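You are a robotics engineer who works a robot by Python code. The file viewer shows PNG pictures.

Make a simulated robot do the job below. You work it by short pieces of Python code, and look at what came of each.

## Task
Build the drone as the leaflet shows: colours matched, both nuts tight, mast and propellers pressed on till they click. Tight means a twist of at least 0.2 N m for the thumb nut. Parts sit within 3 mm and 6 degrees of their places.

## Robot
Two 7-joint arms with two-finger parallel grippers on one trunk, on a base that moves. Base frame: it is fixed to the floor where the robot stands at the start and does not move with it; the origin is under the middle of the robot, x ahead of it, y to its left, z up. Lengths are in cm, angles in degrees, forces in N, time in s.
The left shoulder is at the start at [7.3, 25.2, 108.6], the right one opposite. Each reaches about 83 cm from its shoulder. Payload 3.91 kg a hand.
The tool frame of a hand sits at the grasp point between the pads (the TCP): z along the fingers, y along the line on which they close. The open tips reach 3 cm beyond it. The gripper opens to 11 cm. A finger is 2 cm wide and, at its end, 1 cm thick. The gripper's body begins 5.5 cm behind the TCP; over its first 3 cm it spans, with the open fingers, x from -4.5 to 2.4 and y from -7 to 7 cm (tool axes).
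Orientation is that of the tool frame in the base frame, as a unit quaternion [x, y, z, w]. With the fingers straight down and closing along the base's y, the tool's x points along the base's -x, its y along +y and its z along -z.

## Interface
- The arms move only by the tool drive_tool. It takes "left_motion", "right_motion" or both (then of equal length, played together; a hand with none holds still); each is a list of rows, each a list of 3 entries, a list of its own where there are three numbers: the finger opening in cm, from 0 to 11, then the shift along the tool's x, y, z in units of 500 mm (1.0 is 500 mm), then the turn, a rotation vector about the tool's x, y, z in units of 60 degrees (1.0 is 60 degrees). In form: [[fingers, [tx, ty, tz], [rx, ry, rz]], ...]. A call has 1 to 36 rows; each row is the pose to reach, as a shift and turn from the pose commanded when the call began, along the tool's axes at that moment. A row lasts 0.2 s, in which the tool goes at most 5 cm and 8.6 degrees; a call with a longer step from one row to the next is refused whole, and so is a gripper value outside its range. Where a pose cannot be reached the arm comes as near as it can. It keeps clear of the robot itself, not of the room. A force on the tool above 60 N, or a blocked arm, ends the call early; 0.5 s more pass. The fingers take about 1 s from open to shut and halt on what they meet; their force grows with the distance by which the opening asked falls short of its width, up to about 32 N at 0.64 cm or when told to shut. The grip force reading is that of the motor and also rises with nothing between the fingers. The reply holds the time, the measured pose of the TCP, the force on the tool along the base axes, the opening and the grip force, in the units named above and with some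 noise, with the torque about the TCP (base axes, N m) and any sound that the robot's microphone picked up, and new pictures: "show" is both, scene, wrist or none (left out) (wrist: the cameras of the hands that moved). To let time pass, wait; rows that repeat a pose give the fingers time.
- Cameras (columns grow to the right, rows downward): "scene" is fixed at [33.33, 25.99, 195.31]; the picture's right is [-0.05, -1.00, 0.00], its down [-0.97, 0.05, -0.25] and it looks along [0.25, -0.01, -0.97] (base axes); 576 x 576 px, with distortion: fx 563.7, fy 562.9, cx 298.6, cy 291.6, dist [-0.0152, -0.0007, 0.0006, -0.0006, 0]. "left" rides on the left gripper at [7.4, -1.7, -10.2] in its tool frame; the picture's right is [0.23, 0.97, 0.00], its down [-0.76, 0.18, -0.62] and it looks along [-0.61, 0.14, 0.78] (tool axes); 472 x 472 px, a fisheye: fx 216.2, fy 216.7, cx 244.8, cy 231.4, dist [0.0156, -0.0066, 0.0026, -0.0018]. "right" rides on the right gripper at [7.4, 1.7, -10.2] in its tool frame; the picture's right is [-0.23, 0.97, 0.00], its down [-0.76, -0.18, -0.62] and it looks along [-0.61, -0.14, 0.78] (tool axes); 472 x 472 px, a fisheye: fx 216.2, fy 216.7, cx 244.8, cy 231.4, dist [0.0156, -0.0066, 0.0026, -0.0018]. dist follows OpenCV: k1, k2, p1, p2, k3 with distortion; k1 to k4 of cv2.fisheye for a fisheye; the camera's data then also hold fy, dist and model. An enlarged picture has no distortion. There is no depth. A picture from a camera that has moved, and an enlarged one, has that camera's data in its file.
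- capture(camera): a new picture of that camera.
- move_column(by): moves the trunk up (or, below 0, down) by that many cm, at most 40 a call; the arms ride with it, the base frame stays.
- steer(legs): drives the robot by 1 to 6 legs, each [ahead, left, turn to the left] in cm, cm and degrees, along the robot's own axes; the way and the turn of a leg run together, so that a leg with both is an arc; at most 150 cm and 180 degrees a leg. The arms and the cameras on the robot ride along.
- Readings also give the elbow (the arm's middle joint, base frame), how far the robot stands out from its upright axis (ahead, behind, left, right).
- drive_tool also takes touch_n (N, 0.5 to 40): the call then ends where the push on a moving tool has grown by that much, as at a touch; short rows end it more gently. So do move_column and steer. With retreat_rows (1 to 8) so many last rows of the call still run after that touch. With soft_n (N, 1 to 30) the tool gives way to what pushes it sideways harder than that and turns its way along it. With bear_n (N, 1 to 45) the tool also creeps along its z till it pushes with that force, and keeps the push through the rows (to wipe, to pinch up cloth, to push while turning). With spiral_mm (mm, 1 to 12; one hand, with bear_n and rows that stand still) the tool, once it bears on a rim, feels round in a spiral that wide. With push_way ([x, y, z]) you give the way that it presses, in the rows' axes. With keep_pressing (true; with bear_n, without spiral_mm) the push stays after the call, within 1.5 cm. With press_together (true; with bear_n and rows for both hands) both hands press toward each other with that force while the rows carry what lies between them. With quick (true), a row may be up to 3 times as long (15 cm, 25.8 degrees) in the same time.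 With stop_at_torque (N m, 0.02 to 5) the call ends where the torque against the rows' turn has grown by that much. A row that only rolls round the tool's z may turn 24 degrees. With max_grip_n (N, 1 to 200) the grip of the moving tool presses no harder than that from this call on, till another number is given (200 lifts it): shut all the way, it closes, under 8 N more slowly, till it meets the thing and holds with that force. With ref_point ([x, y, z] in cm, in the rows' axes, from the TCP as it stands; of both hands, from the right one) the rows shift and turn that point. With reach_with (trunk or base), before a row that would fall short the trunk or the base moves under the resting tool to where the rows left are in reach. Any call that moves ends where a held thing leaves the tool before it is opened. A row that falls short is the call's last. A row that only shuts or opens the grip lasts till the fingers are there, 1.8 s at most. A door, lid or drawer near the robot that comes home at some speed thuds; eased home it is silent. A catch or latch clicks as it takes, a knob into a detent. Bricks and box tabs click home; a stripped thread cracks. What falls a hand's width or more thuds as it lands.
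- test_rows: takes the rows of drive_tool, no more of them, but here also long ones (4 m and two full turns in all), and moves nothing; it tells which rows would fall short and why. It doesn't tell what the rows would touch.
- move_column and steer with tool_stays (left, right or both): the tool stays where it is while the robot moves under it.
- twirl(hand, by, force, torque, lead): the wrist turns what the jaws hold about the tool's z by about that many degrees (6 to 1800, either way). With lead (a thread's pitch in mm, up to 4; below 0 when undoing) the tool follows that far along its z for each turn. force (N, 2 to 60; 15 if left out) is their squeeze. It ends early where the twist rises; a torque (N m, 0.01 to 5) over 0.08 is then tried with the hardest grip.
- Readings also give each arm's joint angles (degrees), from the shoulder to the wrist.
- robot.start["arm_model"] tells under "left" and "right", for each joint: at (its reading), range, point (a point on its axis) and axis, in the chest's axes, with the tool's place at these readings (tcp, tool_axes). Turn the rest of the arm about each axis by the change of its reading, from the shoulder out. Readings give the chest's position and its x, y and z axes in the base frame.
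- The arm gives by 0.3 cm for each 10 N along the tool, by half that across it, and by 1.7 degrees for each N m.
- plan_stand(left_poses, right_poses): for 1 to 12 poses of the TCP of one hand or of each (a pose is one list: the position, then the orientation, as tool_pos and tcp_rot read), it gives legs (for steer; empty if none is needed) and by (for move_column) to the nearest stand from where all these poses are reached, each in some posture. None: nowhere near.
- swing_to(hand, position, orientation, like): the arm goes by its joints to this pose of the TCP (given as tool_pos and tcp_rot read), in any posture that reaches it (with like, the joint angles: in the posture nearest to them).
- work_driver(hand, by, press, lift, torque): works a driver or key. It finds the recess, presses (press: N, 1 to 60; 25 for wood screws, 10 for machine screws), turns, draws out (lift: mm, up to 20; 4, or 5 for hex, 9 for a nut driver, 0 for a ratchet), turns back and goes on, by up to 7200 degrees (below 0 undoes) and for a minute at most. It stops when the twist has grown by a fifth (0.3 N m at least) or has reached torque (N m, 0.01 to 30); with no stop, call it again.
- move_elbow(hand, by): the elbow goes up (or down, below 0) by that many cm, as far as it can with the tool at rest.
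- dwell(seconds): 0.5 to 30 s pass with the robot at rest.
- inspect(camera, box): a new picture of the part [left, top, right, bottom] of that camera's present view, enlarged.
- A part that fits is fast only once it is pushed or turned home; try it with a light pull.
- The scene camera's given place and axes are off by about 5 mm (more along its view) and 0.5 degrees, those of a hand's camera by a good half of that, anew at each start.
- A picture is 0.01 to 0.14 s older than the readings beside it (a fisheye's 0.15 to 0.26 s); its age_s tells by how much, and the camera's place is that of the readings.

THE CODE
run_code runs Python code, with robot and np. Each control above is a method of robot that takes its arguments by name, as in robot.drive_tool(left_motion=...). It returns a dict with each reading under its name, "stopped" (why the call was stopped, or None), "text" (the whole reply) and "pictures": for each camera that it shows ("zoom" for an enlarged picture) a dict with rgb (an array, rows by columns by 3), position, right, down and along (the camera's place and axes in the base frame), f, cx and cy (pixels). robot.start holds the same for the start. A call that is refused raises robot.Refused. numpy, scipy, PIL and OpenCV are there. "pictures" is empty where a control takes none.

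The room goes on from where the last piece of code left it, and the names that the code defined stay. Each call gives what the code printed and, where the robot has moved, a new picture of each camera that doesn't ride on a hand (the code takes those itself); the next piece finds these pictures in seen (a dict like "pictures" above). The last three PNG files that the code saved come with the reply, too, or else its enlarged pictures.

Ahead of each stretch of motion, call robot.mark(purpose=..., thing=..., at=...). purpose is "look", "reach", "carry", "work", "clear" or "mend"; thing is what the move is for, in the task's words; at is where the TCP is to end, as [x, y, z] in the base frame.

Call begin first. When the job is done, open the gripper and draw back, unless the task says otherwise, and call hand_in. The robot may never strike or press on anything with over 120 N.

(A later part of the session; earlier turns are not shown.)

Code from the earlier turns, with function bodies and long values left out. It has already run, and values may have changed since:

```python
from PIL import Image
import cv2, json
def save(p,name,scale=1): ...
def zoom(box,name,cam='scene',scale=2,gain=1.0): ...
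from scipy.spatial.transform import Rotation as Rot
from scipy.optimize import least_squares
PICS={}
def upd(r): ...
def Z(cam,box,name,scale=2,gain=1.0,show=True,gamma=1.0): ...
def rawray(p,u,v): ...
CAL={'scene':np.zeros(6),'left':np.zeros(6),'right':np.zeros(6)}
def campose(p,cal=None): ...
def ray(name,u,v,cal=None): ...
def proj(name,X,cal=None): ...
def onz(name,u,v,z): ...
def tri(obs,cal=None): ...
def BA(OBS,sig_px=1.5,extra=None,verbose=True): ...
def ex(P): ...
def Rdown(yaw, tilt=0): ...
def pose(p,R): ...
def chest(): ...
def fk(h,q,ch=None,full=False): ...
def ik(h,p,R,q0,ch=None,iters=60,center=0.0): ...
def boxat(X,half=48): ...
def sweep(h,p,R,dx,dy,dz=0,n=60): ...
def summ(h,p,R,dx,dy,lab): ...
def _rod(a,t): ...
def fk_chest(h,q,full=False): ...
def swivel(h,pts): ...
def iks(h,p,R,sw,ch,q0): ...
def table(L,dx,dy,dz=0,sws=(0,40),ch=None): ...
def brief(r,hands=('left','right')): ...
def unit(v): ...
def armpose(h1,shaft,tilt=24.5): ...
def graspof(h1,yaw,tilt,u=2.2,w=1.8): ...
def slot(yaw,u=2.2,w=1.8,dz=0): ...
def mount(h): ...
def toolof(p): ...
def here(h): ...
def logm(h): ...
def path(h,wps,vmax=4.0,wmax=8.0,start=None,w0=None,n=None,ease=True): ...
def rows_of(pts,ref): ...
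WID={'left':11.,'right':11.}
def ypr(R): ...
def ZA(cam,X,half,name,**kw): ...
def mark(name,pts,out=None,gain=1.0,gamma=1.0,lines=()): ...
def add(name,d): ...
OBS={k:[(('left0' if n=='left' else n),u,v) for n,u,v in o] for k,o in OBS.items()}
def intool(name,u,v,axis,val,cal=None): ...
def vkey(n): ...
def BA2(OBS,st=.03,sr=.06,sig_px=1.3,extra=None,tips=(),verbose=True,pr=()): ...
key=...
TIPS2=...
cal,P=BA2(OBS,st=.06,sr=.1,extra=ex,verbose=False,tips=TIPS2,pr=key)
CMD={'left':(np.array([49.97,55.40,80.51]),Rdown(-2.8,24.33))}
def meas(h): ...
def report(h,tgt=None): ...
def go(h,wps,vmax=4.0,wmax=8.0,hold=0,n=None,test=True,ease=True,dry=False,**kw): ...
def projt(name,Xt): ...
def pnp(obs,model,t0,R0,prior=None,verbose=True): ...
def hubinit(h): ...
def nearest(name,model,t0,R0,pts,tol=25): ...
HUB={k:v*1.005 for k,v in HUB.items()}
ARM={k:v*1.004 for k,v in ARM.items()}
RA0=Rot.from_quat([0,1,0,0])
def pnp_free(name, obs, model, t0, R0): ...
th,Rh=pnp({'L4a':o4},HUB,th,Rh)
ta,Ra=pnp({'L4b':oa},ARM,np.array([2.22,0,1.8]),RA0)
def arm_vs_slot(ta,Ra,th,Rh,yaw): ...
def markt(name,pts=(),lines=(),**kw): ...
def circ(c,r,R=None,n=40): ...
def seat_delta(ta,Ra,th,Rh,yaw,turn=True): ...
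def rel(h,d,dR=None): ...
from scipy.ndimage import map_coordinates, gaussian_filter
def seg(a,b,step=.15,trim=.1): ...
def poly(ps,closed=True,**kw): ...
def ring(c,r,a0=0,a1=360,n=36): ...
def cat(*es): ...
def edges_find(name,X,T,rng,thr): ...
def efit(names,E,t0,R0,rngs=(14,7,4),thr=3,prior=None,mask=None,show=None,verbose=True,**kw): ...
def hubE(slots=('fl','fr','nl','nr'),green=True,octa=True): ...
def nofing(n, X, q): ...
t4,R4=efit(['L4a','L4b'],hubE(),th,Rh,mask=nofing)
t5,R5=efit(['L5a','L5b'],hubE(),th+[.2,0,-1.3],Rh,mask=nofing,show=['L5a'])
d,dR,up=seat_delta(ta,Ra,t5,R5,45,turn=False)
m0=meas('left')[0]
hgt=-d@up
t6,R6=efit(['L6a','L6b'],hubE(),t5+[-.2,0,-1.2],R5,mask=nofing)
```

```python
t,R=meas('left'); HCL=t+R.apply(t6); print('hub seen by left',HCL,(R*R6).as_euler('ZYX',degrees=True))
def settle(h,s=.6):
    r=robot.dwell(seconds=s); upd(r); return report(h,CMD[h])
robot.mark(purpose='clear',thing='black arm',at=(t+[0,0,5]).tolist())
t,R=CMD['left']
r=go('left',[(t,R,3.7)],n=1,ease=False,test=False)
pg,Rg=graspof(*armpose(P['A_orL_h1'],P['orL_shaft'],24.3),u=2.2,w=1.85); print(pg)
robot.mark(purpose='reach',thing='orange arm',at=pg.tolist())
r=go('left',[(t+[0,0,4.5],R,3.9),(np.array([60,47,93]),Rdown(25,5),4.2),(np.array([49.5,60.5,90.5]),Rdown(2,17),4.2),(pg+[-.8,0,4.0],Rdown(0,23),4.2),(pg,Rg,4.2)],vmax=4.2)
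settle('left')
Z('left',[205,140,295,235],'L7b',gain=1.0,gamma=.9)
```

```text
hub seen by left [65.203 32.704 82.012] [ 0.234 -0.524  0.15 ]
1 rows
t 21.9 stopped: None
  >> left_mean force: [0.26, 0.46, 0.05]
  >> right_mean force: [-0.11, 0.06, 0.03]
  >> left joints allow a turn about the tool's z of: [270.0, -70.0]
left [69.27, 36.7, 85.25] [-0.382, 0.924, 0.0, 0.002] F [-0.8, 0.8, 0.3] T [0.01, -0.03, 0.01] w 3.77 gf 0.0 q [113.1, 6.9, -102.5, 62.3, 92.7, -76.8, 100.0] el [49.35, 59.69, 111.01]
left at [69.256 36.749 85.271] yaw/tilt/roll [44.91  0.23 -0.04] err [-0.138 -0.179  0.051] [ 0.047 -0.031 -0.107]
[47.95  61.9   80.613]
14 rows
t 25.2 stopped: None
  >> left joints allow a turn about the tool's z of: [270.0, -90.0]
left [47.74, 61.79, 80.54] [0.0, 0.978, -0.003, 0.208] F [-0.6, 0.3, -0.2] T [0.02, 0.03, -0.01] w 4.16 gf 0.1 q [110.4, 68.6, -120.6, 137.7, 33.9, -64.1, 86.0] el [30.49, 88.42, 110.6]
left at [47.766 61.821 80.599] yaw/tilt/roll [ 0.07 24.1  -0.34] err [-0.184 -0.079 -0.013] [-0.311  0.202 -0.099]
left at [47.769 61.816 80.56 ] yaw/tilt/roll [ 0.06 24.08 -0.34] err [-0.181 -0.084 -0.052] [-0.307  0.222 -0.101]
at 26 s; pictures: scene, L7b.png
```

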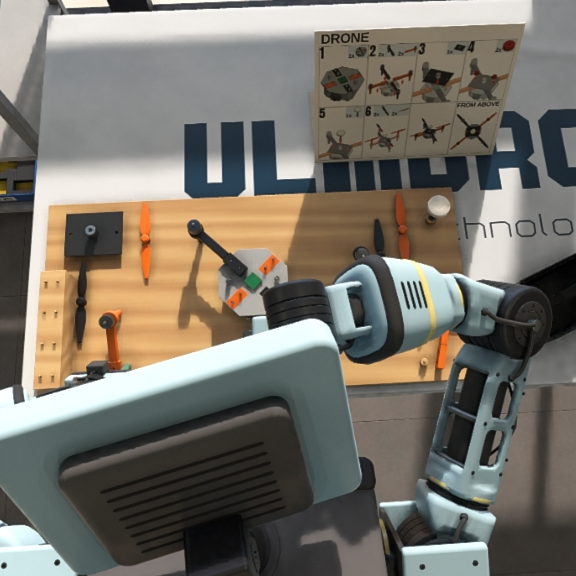

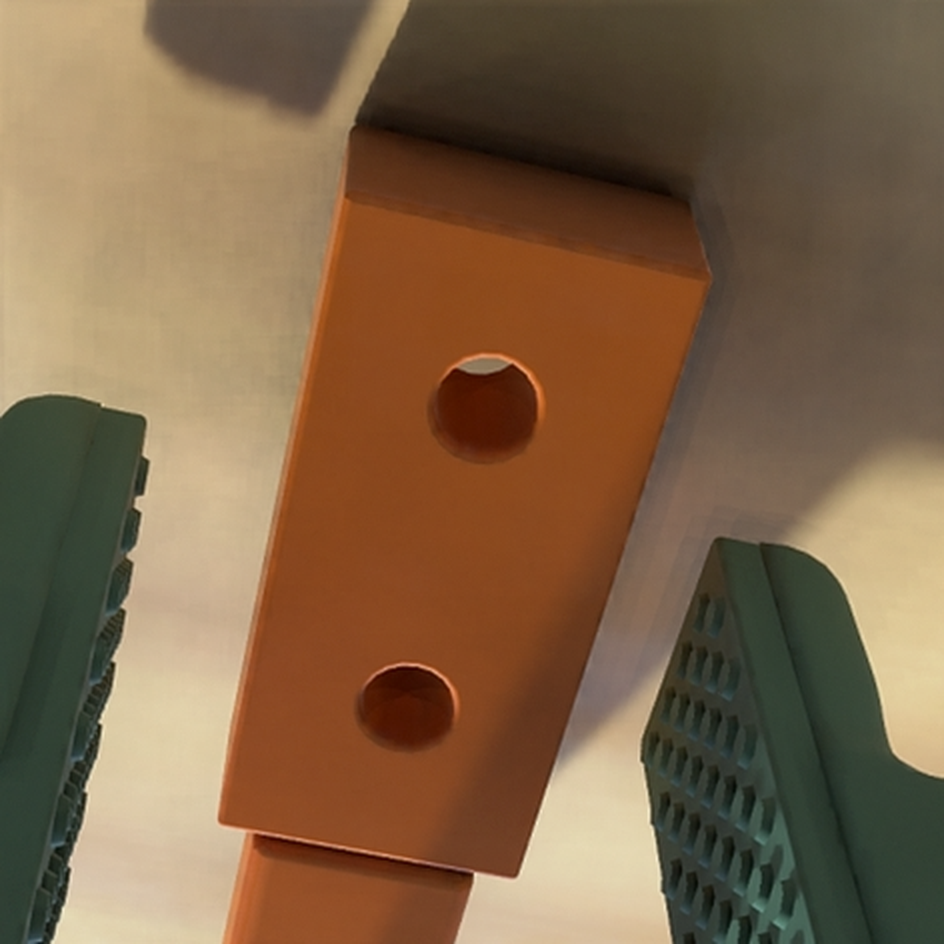

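```python
def armE(closed=True):
    A=ARM; es=[seg(A['b1'],A['b2']),seg(A['c1'],A['c2']),ring(A['h1'],.36,n=24),ring(A['h2'],.36,n=24),seg(A['c1'],A['b1'])]
    if closed: es+=[seg(A['c1'],[1.0,A['c1'][1],0]),seg(A['c2'],[1.0,A['c2'][1],0]),seg([3.755,-.9,0],[3.755,.9,0])]
    else: es+=[seg(A['c1'],A['c3']),seg(A['c2'],A['c4']),seg(A['c3'],A['c4'])]
    return cat(*es)
print('black, held:'); _=efit(['L6b'],armE(),ta,Ra,thr=1.2,rngs=(8,5,4)); arm_vs_slot(*_,t6,R6,45)
tb,Rb=efit(['L7b'],armE(False),np.array([2.1,0,1.8]),RA0,thr=1.2,rngs=(25,12,6,4))
t,R=CMD['left']
r=go('left',[(t,R,0)],n=1,ease=False,test=False)
HC=HCL.copy(); ps,Rs=slot(-45,u=2.1,w=1.78,dz=2.0); print(ps)
robot.mark(purpose='carry',thing='orange arm',at=slot(-45)[0].tolist())
r=go('left',[(t+[.3,0,3],Rdown(0,20),0),(t+[3,-3,13],Rdown(-5,4),0),(np.array([58,46,97.5]),Rdown(-25),0),(ps+[-1.5,1.8,9.5],Rdown(-43),0),(ps+[0,0,4],Rs,0),(ps,Rs,0)],vmax=4)
settle('left')
Z('left',[135,35,365,265],'L8a',gain=1.1,gamma=.8); Z('left',[205,140,295,235],'L8b',show=False)
th,Rh=hubinit('left')
th,Rh=efit(['L8a','L8b'],hubE(('fr','nl','nr')),th,Rh,rngs=(25,12,6,4),mask=nofing,show=['L8a'])
ta,Ra=efit(['L8b'],armE(),tb,Rb,thr=1.2,rngs=(14,7,4),show=['L8b']); arm_vs_slot(ta,Ra,th,Rh,-45)
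```

```text
black, held:
efit t [ 2.237 -0.057  1.695] dR [-0.198  0.824  0.048] n 122 med 0.47 inl 94
h1 bottom minus pin foot (along, across, up) [-0.095 -0.048  0.129]
h2 bottom minus pin foot (along, across, up) [-0.096 -0.03   0.082]
turn of arm in slot axes (roll,pitch,yaw) [0.429 1.13  0.421]
efit t [2.064 0.014 1.822] dR [-0.531  1.562 -0.575] n 160 med 0.51 inl 136
1 rows
t 26.5 stopped: None
  >> left_mean force: [-0.02, 0.06, 0.01]
  >> right_mean force: [-0.03, 0.53, 0.12]
  >> left joints allow a turn about the tool's z of: [270.0, -90.0]
left [47.75, 61.78, 80.51] [0.0, 0.978, -0.003, 0.208] F [0.0, -0.2, 0.5] T [0.02, -0.01, 0.02] w 2.36 gf 32.0 q [110.3, 68.6, -120.5, 137.7, 33.9, -64.1, 86.0] el [30.49, 88.42, 110.6]
left at [47.78  61.814 80.571] yaw/tilt/roll [ 0.06 24.08 -0.34] err [-0.17  -0.086 -0.041] [-0.312  0.218 -0.105]
[69.375 28.532 87.192]
17 rows
t 30.3 stopped: None
  >> left joints allow a turn about the tool's z of: [180.0, -160.0]
left [69.23, 28.46, 86.96] [0.384, 0.924, 0.001, 0.001] F [0.0, -0.5, -0.7] T [0.06, 0.06, -0.03] w 2.36 gf 31.7 q [114.4, -8.1, -103.4, 46.1, 97.2, -79.0, 8.3] el [48.72, 51.16, 111.7]
left at [69.301 28.473 87.075] yaw/tilt/roll [-45.1    0.04   0.19] err [-0.074 -0.059 -0.117] [ 0.108 -0.167 -0.104]
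left at [69.324 28.505 87.142] yaw/tilt/roll [-45.06   0.29  -0.31] err [-0.052 -0.026 -0.05 ] [-0.423  0.014 -0.06 ]
efit t [ 5.846 -0.098  5.051] dR [ 0.005 -0.63  -0.27 ] n 345 med 0.37 inl 333
efit t [ 2.044 -0.035  1.977] dR [ 0.876 -1.565 -0.051] n 116 med 0.47 inl 101
h1 bottom minus pin foot (along, across, up) [0.012 0.042 1.706]
h2 bottom minus pin foot (along, across, up) [0.012 0.054 1.691]
turn of arm in slot axes (roll,pitch,yaw) [-0.654  0.344  0.291]
at 31 s; pictures: scene, L8a.png, L8b.png
```

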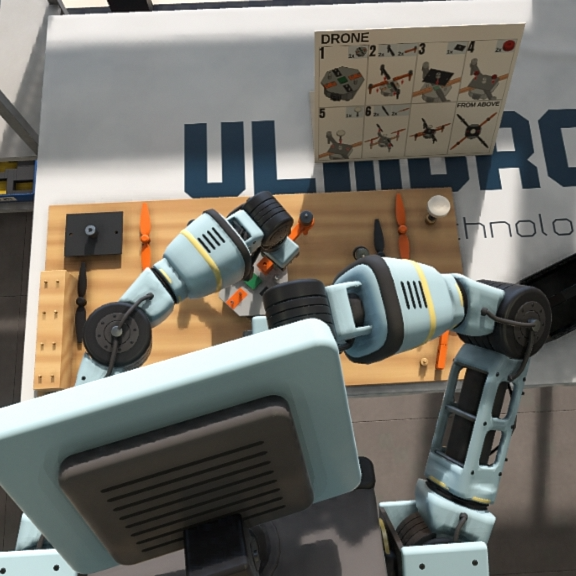

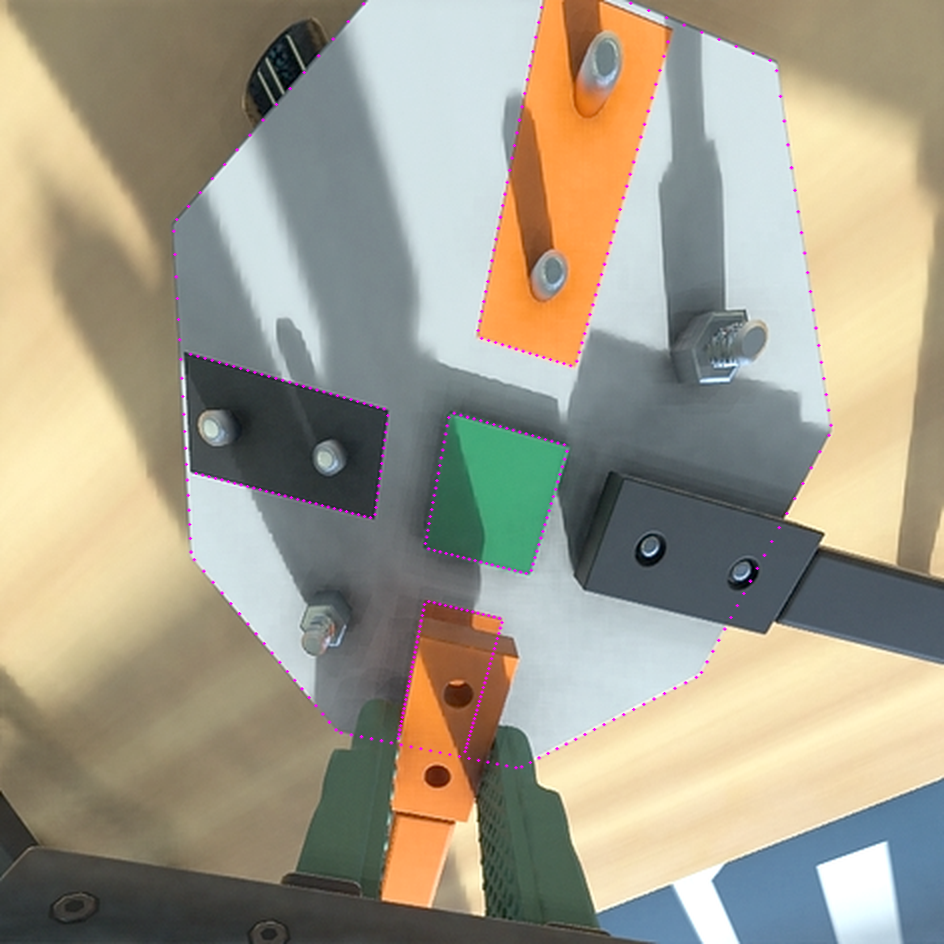

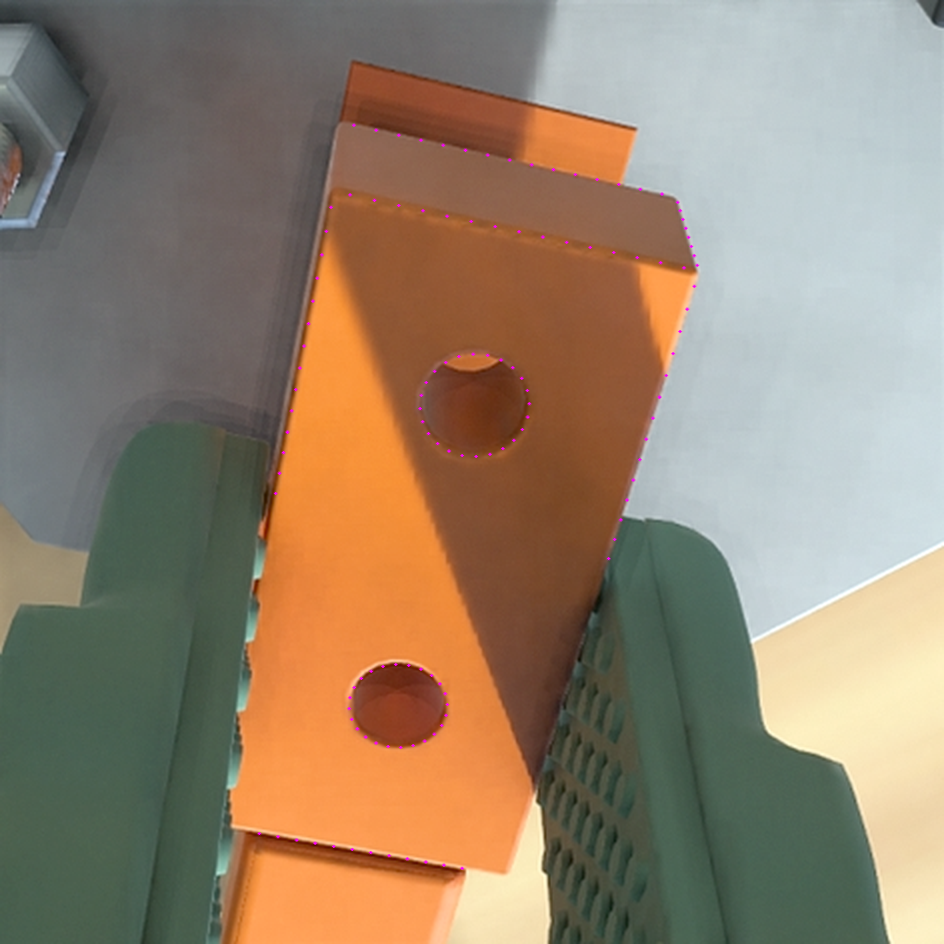

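```python
oa={'c2':(331,189),'c1':(698,271),'b2':(338,122),'b1':(677,197),'h1':(473,404),'h2':(398,704),'c3':(510,874)}
ta,Ra=pnp({'L8b':oa},ARM,np.array([2.1,0,1.9]),RA0); arm_vs_slot(ta,Ra,th,Rh,-45)
d,dR,up=seat_delta(ta,Ra,th,Rh,-45,turn=False); hgt=-d@up; print(d,hgt)
m0=meas('left')[0]
r=go('left',[(*rel('left',d+up*1.4),0),(*rel('left',d-up*.2),0)],vmax=.25,touch_n=6)
print('went',meas('left')[0]-m0)
Z('left',[135,35,365,265],'L9a',show=False); Z('left',[205,140,295,235],'L9b',gain=1.1,gamma=.8)
t6,R6=efit(['L9a','L9b'],hubE(('fr','nl','nr')),th-(d if meas('left')[0][2]<m0[2]-1.2 else d*.3),Rh,rngs=(25,12,6,4),mask=nofing); arm_vs_slot(ta,Ra,t6,R6,-45)
```

```text
pnp t [ 2.038 -0.042  2.003] dR [-0.471  0.162 -0.901] rms 1.23 sd [0.009 0.004 0.024] [0.286 0.21  0.096] []
h1 bottom minus pin foot (along, across, up) [0.015 0.055 1.679]
h2 bottom minus pin foot (along, across, up) [0.014 0.078 1.658]
turn of arm in slot axes (roll,pitch,yaw) [0.171 0.502 0.568]
[ 0.005 -0.058  1.669] 1.668944692629442
10 rows
t 33.1 stopped: None
  >> left joints allow a turn about the tool's z of: [180.0, -160.0]
left [69.15, 28.49, 85.41] [0.383, 0.924, -0.002, 0.001] F [1.3, 0.7, -1.2] T [0.08, -0.01, -0.02] w 2.36 gf 31.9 q [112.7, -8.1, -103.5, 45.5, 96.3, -77.7, 8.0] el [48.75, 50.75, 110.55]
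left at [69.242 28.456 85.485] yaw/tilt/roll [-44.99   0.19  -0.15] err [-0.091 -0.038  0.162] [-0.24  -0.029  0.006]
went [-0.082 -0.049 -1.657]
efit t [ 5.785 -0.024  3.467] dR [0.006 0.133 0.018] n 313 med 0.34 inl 288
h1 bottom minus pin foot (along, across, up) [-0.056 -0.026  0.106]
h2 bottom minus pin foot (along, across, up) [-0.057 -0.001  0.09 ]
turn of arm in slot axes (roll,pitch,yaw) [0.176 0.37  0.587]
at 33 s; pictures: scene, L9b.png
```

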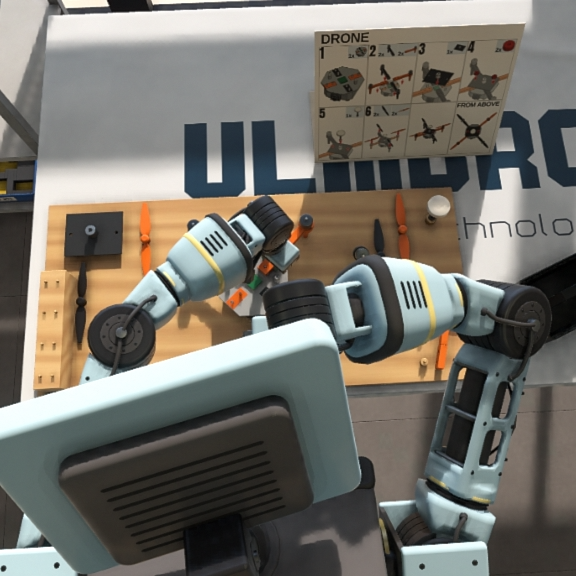

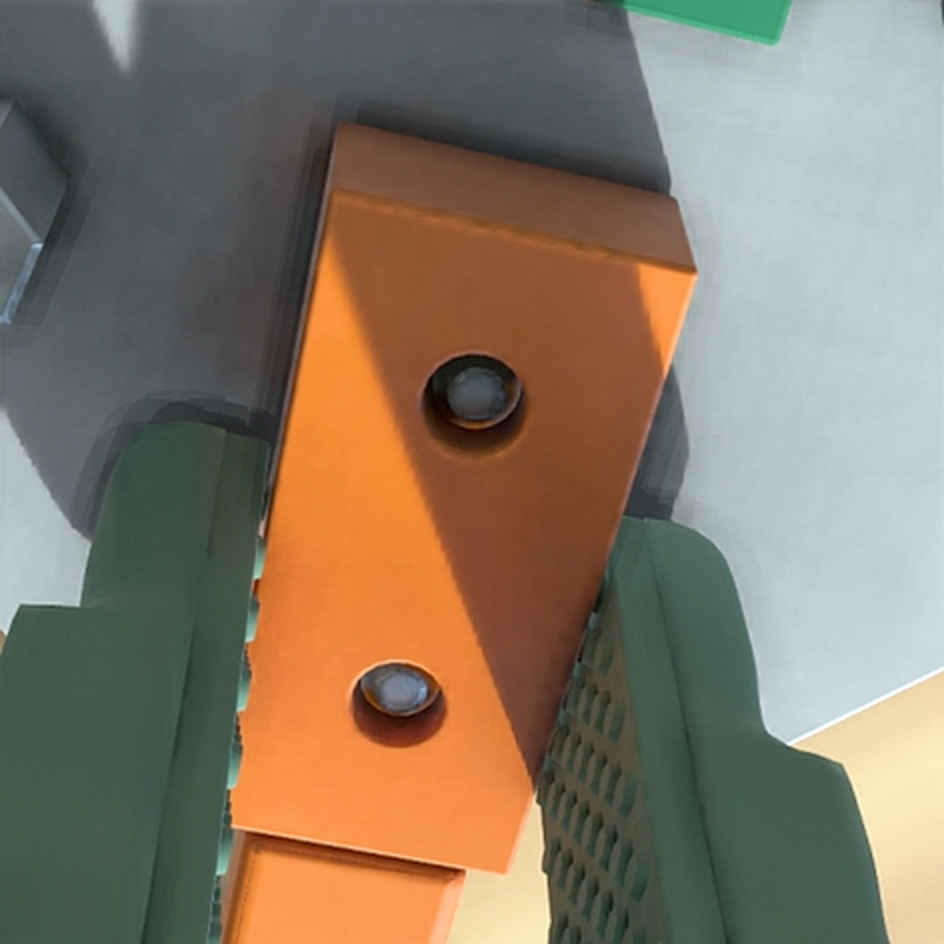

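```python
t,R=CMD['left']
r=go('left',[(t+[0,0,-.08],R,0)],n=1,ease=False,test=False)
robot.mark(purpose='clear',thing='orange arm',at=(t+[0,0,5]).tolist())
t,R=CMD['left']; r=go('left',[(t,R,3.7)],n=1,ease=False,test=False)
Z('left',[205,140,295,235],'L10b',gain=1.1,gamma=.8)
def Rarm(yaw): return Rot.from_euler('z',yaw,degrees=True)
def right_on_arm(u=9.3,lean=0,back=2.0):
    # right tool in the arm's frame: z along -v, x along -u
    R=Rot.from_matrix(np.array([[-1,0,0],[0,0,-1],[0,-1,0]]).T); R=Rot.from_euler('z',-lean,degrees=True)*R
    return np.array([u,0,-.67])-R.apply([0,0,back]),R
print(right_on_arm()[1].as_matrix(),right_on_arm(lean=20))
def test2(wl,wr,n=30):
    kw={}
    for h,w in(('left',wl),('right',wr)):
        if w: pts,ref=path(h,w,start=CMD[h],n=n,ease=False); kw[h+'_motion']=rows_of(pts,ref)
    return robot.test_rows(**kw)['text']
CMD['right']=meas('right')
H=np.array([61,41,99.]); 
for lean in(0,20):
    pr,Rr=right_on_arm(lean=lean); pR=H+Rarm(180).apply(pr); RR=Rarm(180)*Rr; pL=H+Rarm(180).apply([2.2,0,1.85]); RL=Rdown(180)
    wl=[(t+[0,0,8],R,4),(np.array([62,48,104]),Rdown(-110),4),(pL+[0,2,10],RL,4),(pL+[0,0,9.9],RL,4)]
    wr=[(np.array([55,10,100]),Rdown(-30),4),(np.array([55,15,100]),Rdown(-130),4),(pR+[0,-8,0],RR,4),(pR,RR,4)]
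    print(lean,pR,test2(wl,wr)); wl[-1]=(pL,RL,4); print(test2(wl,wr))
```

```text
1 rows
t 33.4 stopped: None
  >> left joints allow a turn about the tool's z of: [180.0, -160.0]
left [69.16, 28.48, 85.41] [0.383, 0.924, -0.002, 0.0] F [1.0, 2.3, 3.4] T [0.14, 0.13, -0.02] w 2.36 gf 32.2 q [112.6, -8.2, -103.5, 45.3, 96.3, -77.8, 7.9] el [48.82, 50.76, 110.56]
left at [69.254 28.451 85.483] yaw/tilt/roll [-45.01   0.12  -0.17] err [-0.079 -0.043  0.24 ] [-0.206  0.036 -0.014]
1 rows
t 34.4 stopped: None
  >> left_mean force: [0.18, 0.25, 0.34]
  >> right_mean force: [-0.38, 0.02, -0.25]
  >> left joints allow a turn about the tool's z of: [180.0, -160.0]
left [69.13, 28.47, 85.4] [0.385, 0.923, -0.003, 0.001] F [0.2, -0.4, 0.3] T [0.0, 0.0, -0.02] w 3.78 gf 0.1 q [112.6, -8.1, -103.4, 45.5, 96.3, -77.8, 7.9] el [48.91, 50.92, 110.01]
left at [69.224 28.437 85.478] yaw/tilt/roll [-45.16   0.21  -0.24] err [-0.109 -0.057  0.235] [-0.316  0.024 -0.162]
[[-1.  0.  0.]
 [ 0.  0. -1.]
 [-0. -1.  0.]] (array([ 9.984,  1.879, -0.67 ]), Rotation.from_matrix(array([[-0.94 ,  0.   , -0.342],
                            [ 0.342,  0.   , -0.94 ],
                            [ 0.   , -1.   , -0.   ]])))
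0 [51.7  39.   98.33] right hand would fall short: row 29, 30 (row 29: joint 5 at its end (1 is at the shoulder); short by 1.0 cm and 88.0 degrees; another posture of the arm reaches the last pose; with reach_with the robot looks for a place from which the rows are in reach)
right hand would fall short: row 29, 30 (row 29: joint 5 at its end (1 is at the shoulder); short by 1.0 cm and 88.0 degrees; another posture of the arm reaches the last pose; with reach_with the robot looks for a place from which the rows are in reach)
20 [51.016 39.121 98.33 ] right hand would fall short: row 26, 27, 28, 29, 30 (row 26: joint 4 at its end (1 is at the shoulder); short by 0.4 cm and 102.0 degrees; another posture of the arm reaches the last pose; with reach_with the robot looks for a place from which the rows are in reach)
right hand would fall short: row 26, 27, 28, 29, 30 (row 26: joint 4 at its end (1 is at the shoulder); short by 0.4 cm and 102.0 degrees; another posture of the arm reaches the last pose; with reach_with the robot looks for a place from which the rows are in reach)
at 34 s; pictures: scene, L10b.png
```

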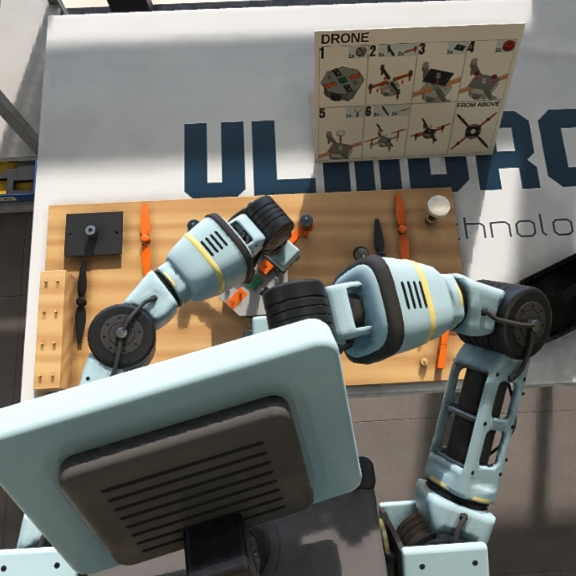

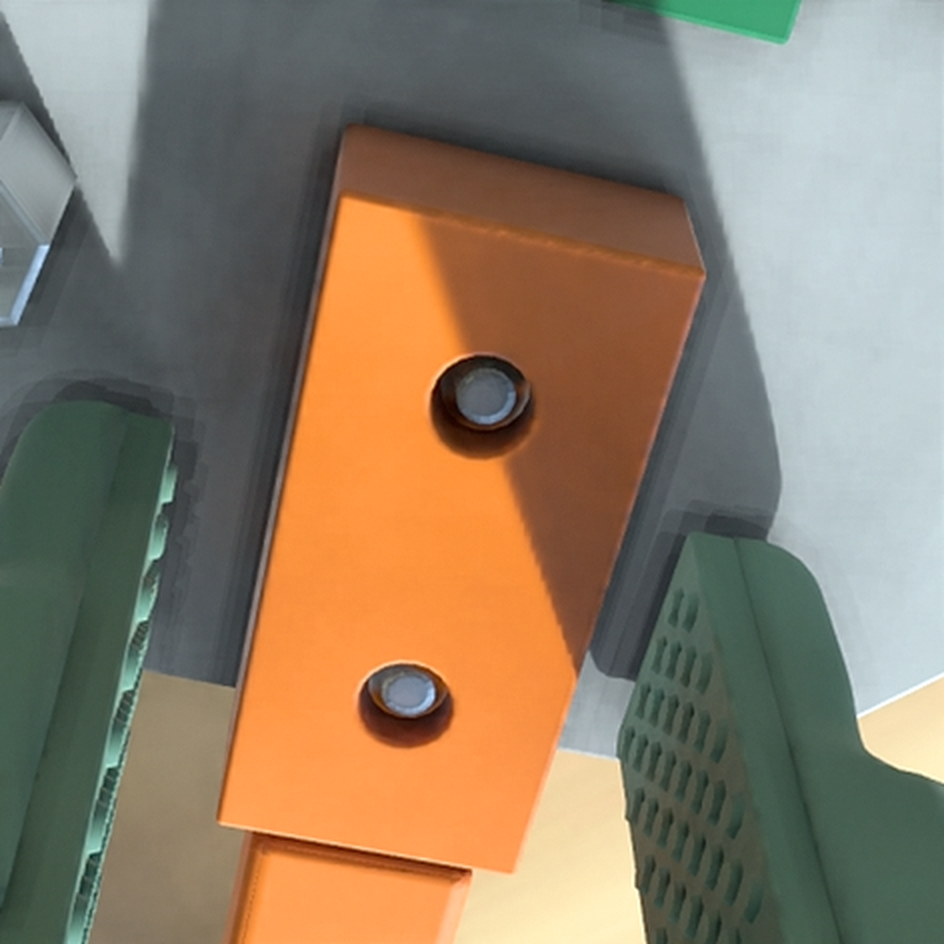

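```python
def hand_poses(H,yaw=180,roll=45,lean=0,u=9.3):
    RA=Rarm(yaw)*Rot.from_euler('x',roll,degrees=True); pr,Rr=right_on_arm(u=u,lean=lean)
    return (H+RA.apply([2.2,0,1.85]),RA*Rot.from_quat([0,1,0,0])),(H+RA.apply(pr),RA*Rr),RA
H=np.array([62,36,98.])
for lean in(0,20):
    (pL,RL),(pR,RR),RA=hand_poses(H,lean=lean); print(pL,RL.apply([0,0,1]),pR,RR.apply([0,0,1]))
    wl=[(t+[0,0,8],R,4),(np.array([62,48,104]),Rdown(-110),4),(pL+RL.apply([0,0,-10]),RL,4),(pL+RL.apply([0,0,-9.9]),RL,4)]
    wr=[(np.array([55,10,100]),Rdown(-30),4),(np.array([55,15,100]),Rdown(-130),4),(pR+[0,-8,0],RR,4),(pR,RR,4)]
    print(lean,test2(wl,wr)); wl[-1]=(pL,RL,4); print(test2(wl,wr))
    print(iks('right',pR,RR,10,chest(),np.array([100,30,-95,100,-90,60,70.])),iks('left',pL,RL,10,chest(),np.array([100,30,-95,100,90,-60,-110.])))
```

```text
[59.8   37.308 99.308] [-0.    -0.707 -0.707] [52.7   34.112 98.94 ] [ 0.     0.707 -0.707]
0 right hand would fall short: row 28, 29, 30 (row 28: joint 3, 7 at its end (1 is at the shoulder); short by 0.1 cm and 43.0 degrees; another posture of the arm reaches the last pose; with reach_with the robot looks for a place from which the rows are in reach)
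right hand would fall short: row 28, 29, 30 (row 28: joint 3, 7 at its end (1 is at the shoulder); short by 0.1 cm and 43.0 degrees; another posture of the arm reaches the last pose; with reach_with the robot looks for a place from which the rows are in reach)
(array([ 125.691,   35.45 , -102.349,  117.711,  -76.737,   36.069,   75.773]), np.float64(2.080119076630522e-14), np.float64(9.999999999999982)) (array([ 125.619,   38.383, -102.849,  104.1  ,  122.022,  -42.502, -129.507]), np.float64(5.363807794454191e-13), np.float64(9.999999999810457))
[59.8   37.308 99.308] [-0.    -0.707 -0.707] [52.016 34.197 98.855] [ 0.342  0.664 -0.664]
20 right hand would fall short: row 27, 28, 29, 30 (row 27: joint 3, 7 at its end (1 is at the shoulder); short by 0.1 cm and 34.0 degrees; another posture of the arm reaches the last pose; with reach_with the robot looks for a place from which the rows are in reach)
right hand would fall short: row 27, 28, 29, 30 (row 27: joint 3, 7 at its end (1 is at the shoulder); short by 0.1 cm and 34.0 degrees; another posture of the arm reaches the last pose; with reach_with the robot looks for a place from which the rows are in reach)
(array([ 125.337,   35.232, -103.069,  131.077, -126.987,   42.147,  123.293]), np.float64(2.3900403125242054e-14), np.float64(10.000000000000018)) (array([ 125.619,   38.383, -102.849,  104.1  ,  122.022,  -42.502, -129.507]), np.float64(5.363807794454191e-13), np.float64(9.999999999810457))
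at 34 s; pictures: scene
```

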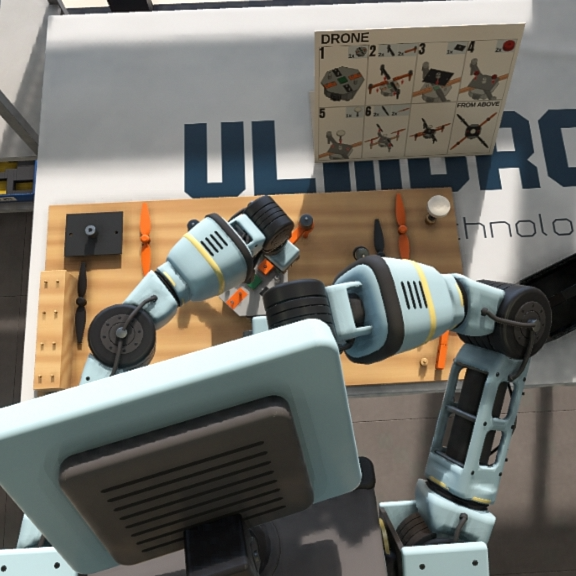

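```python
def rows_of(pts,ref):
    p0,R0=ref; out=[]; prev=np.zeros(3)
    for p,R,w in pts:
        v=np.degrees((R0.inv()*R).as_rotvec()); a=np.linalg.norm(v)
        if a>1e-6:
            v2=v*(a-360)/a
            if np.linalg.norm(v2-prev)<np.linalg.norm(v-prev): v=v2
        prev=v; out.append([round(float(np.clip(w,0,11)),3),(R0.inv().apply(p-p0)/50).tolist(),(v/60).tolist()])
    return out
for yaw in(180,190):
  for lean in(0,):
    (pL,RL),(pR,RR),RA=hand_poses(H,yaw=yaw,lean=lean)
    wl=[(t+[0,0,8],R,4),(np.array([62,48,104]),Rdown(-110),4),(pL+RL.apply([0,0,-10]),RL,4),(pL+RL.apply([0,0,-9.9]),RL,4)]
    wr=[(np.array([55,10,100]),Rdown(-30),4),(np.array([55,15,100]),Rdown(-130),4),(pR+[0,-8,0],RR,4),(pR,RR,4)]
    print(yaw,lean,test2(wl,wr)); wl[-1]=(pL,RL,4); print(test2(wl,wr))
```

```text
180 0 every row is in reach
every row is in reach
190 0 every row is in reach
every row is in reach
at 34 s; pictures: scene
```

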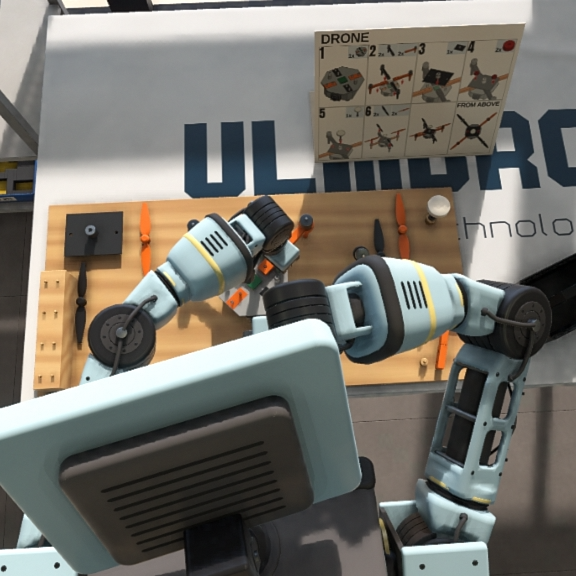

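```python
def go2(wl,wr,vmax=4.0,wmax=8.0,delay={},dry=False,**kw):
    W={'left':wl,'right':wr}; N=max(len(path(h,W[h],vmax,wmax,start=CMD[h])[0])+delay.get(h,0) for h in W); mo={}
    for h in W:
        pts,ref=path(h,W[h],vmax,wmax,start=CMD[h],n=N-delay.get(h,0)); pts=[(CMD[h][0],CMD[h][1],WID[h])]*delay.get(h,0)+pts; mo[h+'_motion']=rows_of(pts,ref)
    tr=robot.test_rows(**mo)
    if dry or 'every row is in reach' not in tr['text']: print('NOT MOVED:',N,tr['text']); return None
    r=robot.drive_tool(**mo,**kw); print(N,'rows'); brief(r)
    for h in W:
        WID[h]=W[h][-1][2]; m=report(h,W[h][-1]); CMD[h]=(np.array(W[h][-1][0],float),W[h][-1][1]) if r['stopped'] is None and np.linalg.norm(m[0]-W[h][-1][0])<.6 else m
    return r
(pL,RL),(pR,RR),RA=hand_poses(H,yaw=180)
t,R=CMD['left']
pg,Rg=graspof(*armpose(P['blkR_h1'],P['blkR_shaft'],24.3),u=2.2,w=1.85); print(pg,ypr(Rg))
robot.mark(purpose='reach',thing='black arm',at=pg.tolist())
wl=[(t+[0,0,5],R,4.2),(np.array([64,42,100]),Rdown(-95),4.6),(pL+RL.apply([0,0,-16]),RL,4.6)]
wr=[(np.array([53,14,104]),Rdown(.4,8),6),(pg+[-1.2,0,8],Rdown(.5,20),4.2)]
r=go2(wl,wr); settle('right')
ZA('right',P['blkR_h1']+[2,0,.8],45,'R2a',gain=1.3,gamma=.7); Z('right',[170,135,310,275],'R2f',gain=1.3,gamma=.7); save(PICS['right'],'right.png',2)
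```

```text
[59.416  9.982 80.654] [ 0.52 24.3   0.  ]
21 rows
t 39.0 stopped: None
  >> left joints allow a turn about the tool's z of: [50.0, -330.0]
  >> right joints allow a turn about the tool's z of: [310.0, -70.0]
left [59.69, 48.59, 110.8] [0.924, -0.001, -0.002, 0.383] F [0.4, 0.6, 0.5] T [-0.01, 0.02, 0.0] w 4.66 gf 0.2 q [115.3, 51.4, -69.6, 102.3, 121.3, -73.3, -128.6] el [39.35, 82.86, 114.03]
right [58.05, 9.77, 88.57] [-0.005, 0.985, 0.001, 0.172] F [-0.5, 0.1, -0.8] T [-0.02, 0.0, 0.01] w 4.25 gf 0.1 q [110.5, 55.1, -95.9, 123.2, -118.2, 76.2, -107.8] el [37.71, -17.47, 110.68]
left at [ 59.654  48.608 110.792] yaw/tilt/roll [179.82   0.21  45.03] err [-0.146 -0.014  0.171] [-0.025  0.213 -0.18 ]
right at [58.202  9.795 88.699] yaw/tilt/roll [ 0.59 19.84 -0.06] err [-0.014 -0.187  0.045] [-0.054  0.157  0.069]
right at [58.173  9.802 88.719] yaw/tilt/roll [ 0.59 19.85 -0.05] err [-0.043 -0.18   0.065] [-0.045  0.154  0.074]
at 40 s; pictures: scene, R2a.png, R2f.png, right.png
```

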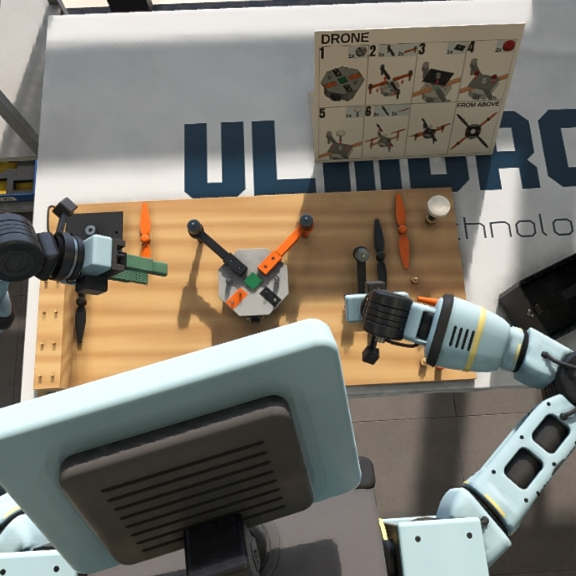

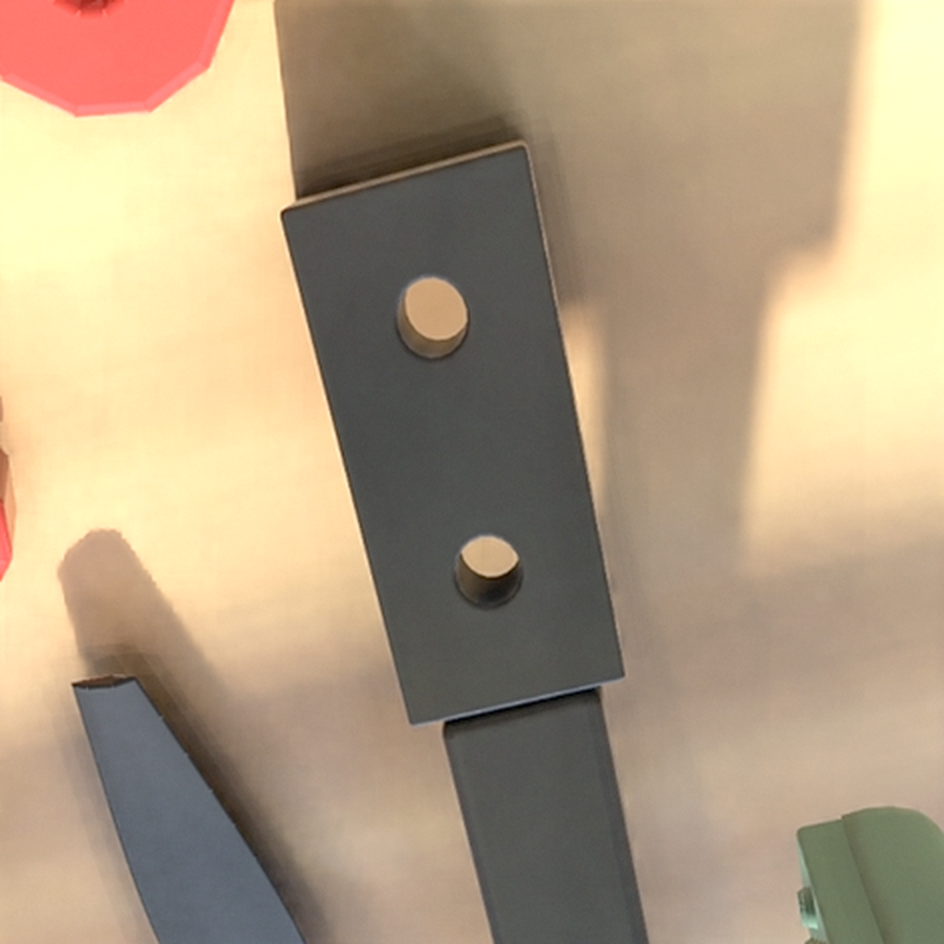

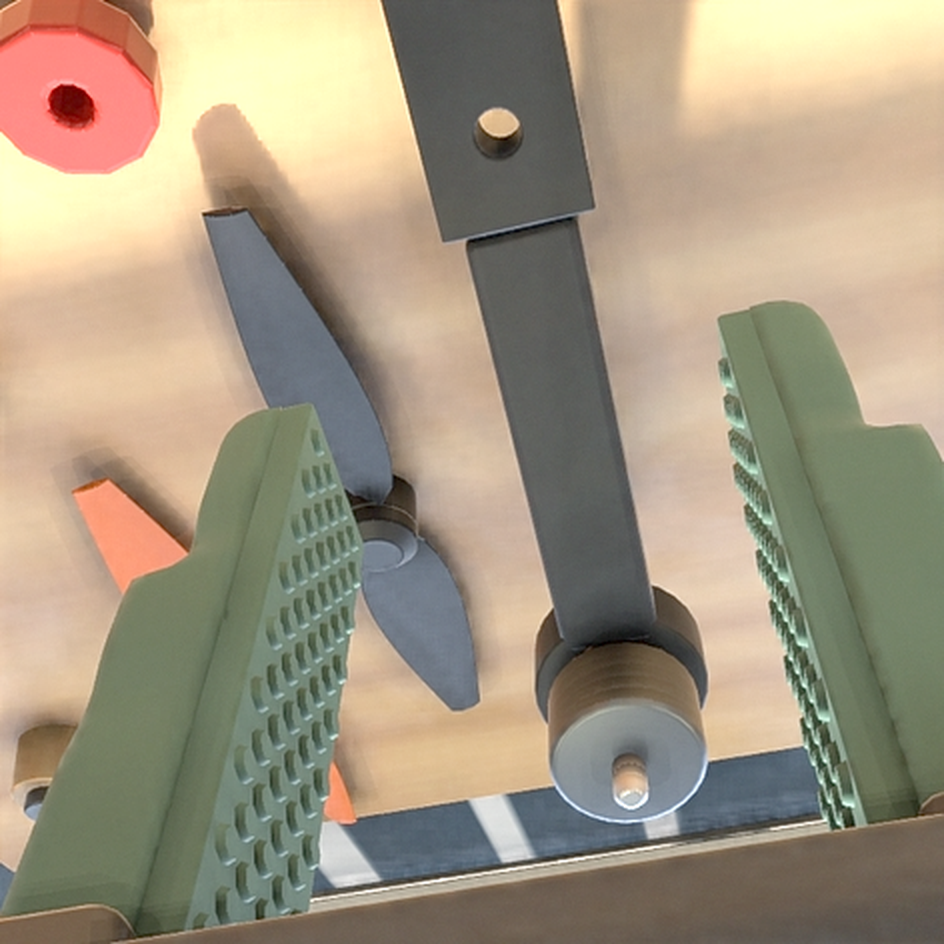

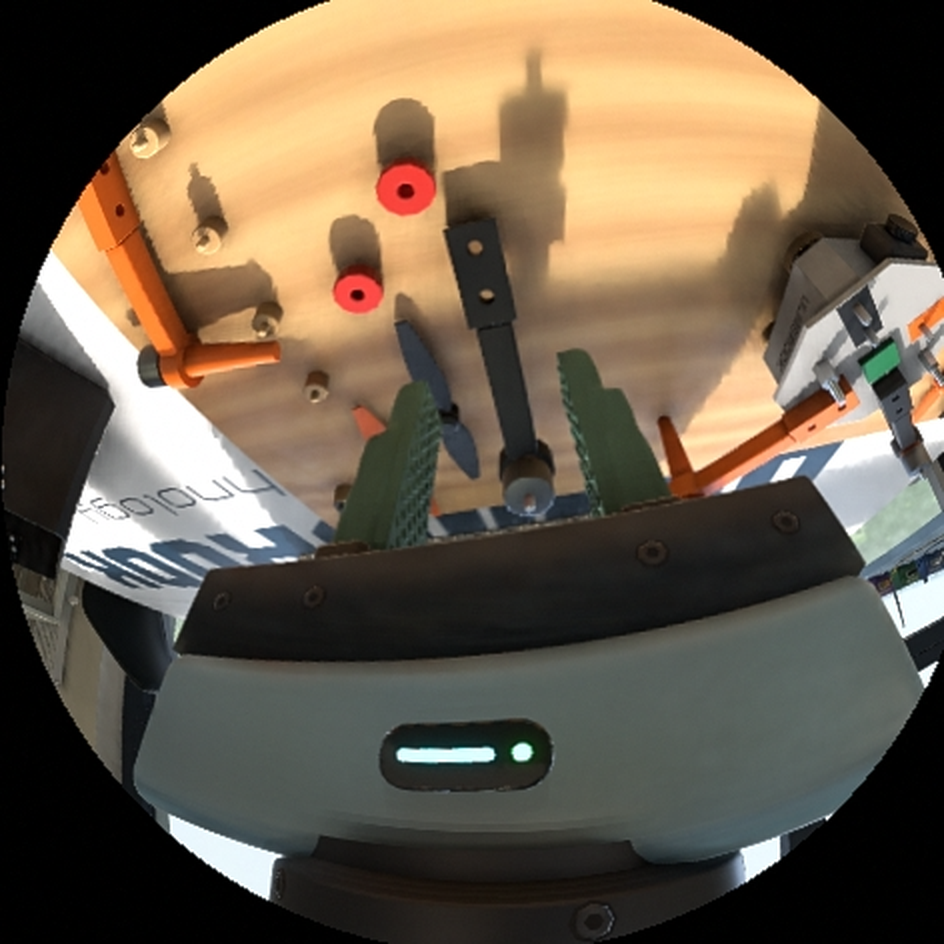

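```python
TIPS3=TIPS2+[('R2f',312,404,(1,-2.19,3)),('R2f',363,548,(-1,-2.19,3)),('R2f',719,317,(1,2.19,3)),('R1c',541,483,(1,-5.55,3)),('R1c',612,621,(-1,-5.55,3)),('R1a',804,124,(1,5.55,3)),('R1a',798,410,(-1,5.55,3))]
for n,u,v,X in TIPS3[7:]: print(intool(n,u,v,2,3.0))
add('R2a',{'blkR_h1':(433,317),'blkR_h2':(488,571)}); add('R2f',{'blkR_shaft':(631,799),'nut1':(72,106),'pbr_top':(378,554)})
cal,P2=BA2(OBS,st=.08,sr=.12,extra=ex,verbose=False,tips=TIPS3+TIPS3,pr=key)
for n,u,v,X in TIPS3: print(intool(n,u,v,2,3.0,cal))
CAL['right']=cal['right']
def armobs(name,**kw): return {name:kw}
t,R=meas('right'); RAw=Rot.from_euler('z',.5,degrees=True)*Rot.from_euler('y',-24.3,degrees=True)
tb,Rb=pnp({'R2a':dict(h1=(433,317),h2=(488,571),c1=(525,146),c2=(282,213),c3=(623,677),c4=(411,723)),'R2f':dict(shaft=(631,799))},ARM,R.inv().apply(P['blkR_h1']-t),R.inv()*RAw)
print(t+R.apply(tb),(R*Rb).as_euler('ZYX',degrees=True),P2['blkR_h1'])
```

```text
[ 0.913 -1.887  3.   ]
[-0.999 -1.891  3.   ]
[0.924 2.52  3.   ]
[ 0.878 -5.226  3.   ]
[-1.002 -5.242  3.   ]
[0.93  5.845 3.   ]
[-0.953  5.861  3.   ]
cost 109.23817843286834 630
scene [0.204 0.031 0.342] [0.151 0.536 0.004]
left [ 0.049  0.066 -0.136] [-0.265  0.053  0.052]
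right [-0.27   0.074  0.559] [-0.266  0.077 -0.117]
left [ 29.62  61.37 111.28] [0.031 0.006 0.005] [-0.078 -0.056  0.097]
left [39.02 54.25 86.71] [-0.101 -0.031  0.011] [ 0.017 -0.098  0.034]
left [ 39.41  94.46 111.3 ] [0.065 0.004 0.006] [0.176 0.077 0.026]
left [ 42.6   54.27 106.97] [-0.118  0.043 -0.071] [-0.168  0.036 -0.141]
right [ 28.25  -6.65 122.31] [ 0.038 -0.018 -0.044] [-0.043  0.016 -0.047]
right [ 38.29  26.32 122.21] [0.063 0.045 0.018] [-0.06   0.124 -0.043]
right [47.88 11.46 95.92] [ 0.002 -0.099  0.024] [ 0.134 -0.034 -0.035]
A_blkL_h1 [48.821 55.428 77.927] [0.2, 1.1, 1.0, 1.5, 0.4, 0.9, 0.6]
A_blkL_h2 [51.    55.325 78.912] [0.1, 1.2, 0.6, 0.5, 1.6, 0.4, 0.4]
A_orL_h1 [46.787 61.838 77.943] [1.4, 1.0, 0.4, 0.6, 1.0, 0.6]
rack_b [45.354 71.618 76.225] [0.4, 0.4]
boardNR [ 43.536 -13.206  76.228] [0.2, 0.2]
plate_boss [79.174 67.621 80.048] [1.2, 0.3, 1.4, 0.8]
studL [65.209 37.611 84.945] [0.5, 0.8, 0.8]
orL_c3 [50.195 63.045 79.488] [2.0, 2.6, 3.9, 0.8, 2.5]
blkL_shaft [59.134 54.915 85.938] [1.6, 1.5, 3.6, 0.6]
orL_shaft [57.101 61.85  85.922] [1.7, 1.4, 0.5, 0.9]
blkR_h1 [58.301  9.713 77.965] [0.1, 0.6, 0.1]
blkR_shaft [68.548  9.814 86.015] [0.2, 0.9, 0.6]
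pin_fl1 [67.914 35.302 83.484] [0.8, 0.9]
studR [65.209 27.634 85.038] [1.1, 1.5, 0.6]
m_nr_a [64.112 29.949 82.352] [0.9, 1.3, 0.5]
[ 0.982 -5.56   3.   ]
[-0.923 -5.523  3.   ]
[0.982 5.549 3.   ]
[-1.     5.562  3.   ]
[ 0.981 -2.232  3.   ]
[0.986 2.172 3.   ]
[-1.     2.194  3.   ]
[ 0.965 -2.205  3.   ]
[-0.954 -2.213  3.   ]
[0.972 2.214 3.   ]
[ 0.934 -5.555  3.   ]
[-0.954 -5.575  3.   ]
[0.974 5.547 3.   ]
[-0.915  5.562  3.   ]
pnp t [ 3.587 -0.116 10.272] dR [ 0.216 -0.845  0.07 ] rms 1.1 sd [0.011 0.007 0.056] [0.524 0.399 0.155] []
[58.287  9.679 77.84 ] [  0.443 -25.146  -0.196] [58.301  9.713 77.965]
at 40 s; pictures: none, as the robot has not moved
```

```python
def resync(h): CMD[h]=meas(h)
resync('right')
pg,Rg=graspof(np.array([58.29,9.69,77.9]),.45,24.5,u=2.2,w=1.85)
r=go('right',[(pg+[-.7,0,3.5],Rdown(.45,23.5),4.2),(pg,Rg,4.2)],vmax=3)
Z('right',[195,140,285,235],'R3b',gain=1.5,gamma=.75)
tb,Rb=efit(['R3b'],armE(False),np.array([2.2,0,1.85]),RA0,thr=1.2,rngs=(25,12,6,4),show=['R3b'],gain=1.5)
```

```text
5 rows
t 41.0 stopped: None
  >> right joints allow a turn about the tool's z of: [320.0, -90.0]
right [59.41, 9.69, 80.27] [-0.004, 0.977, 0.0, 0.211] F [-1.0, -0.7, -0.2] T [0.02, -0.02, 0.0] w 4.25 gf 0.1 q [101.5, 52.5, -101.1, 117.5, -134.5, 66.9, -103.0] el [38.37, -16.74, 107.21]
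right at [59.452  9.719 80.352] yaw/tilt/roll [ 0.52 24.41 -0.14] err [-0.073  0.019 -0.144] [-0.125  0.086  0.01 ]
efit t [2.24  0.006 1.555] dR [ 0.043  0.594 -0.001] n 158 med 0.26 inl 144
at 41 s; pictures: scene, R3b.png
```

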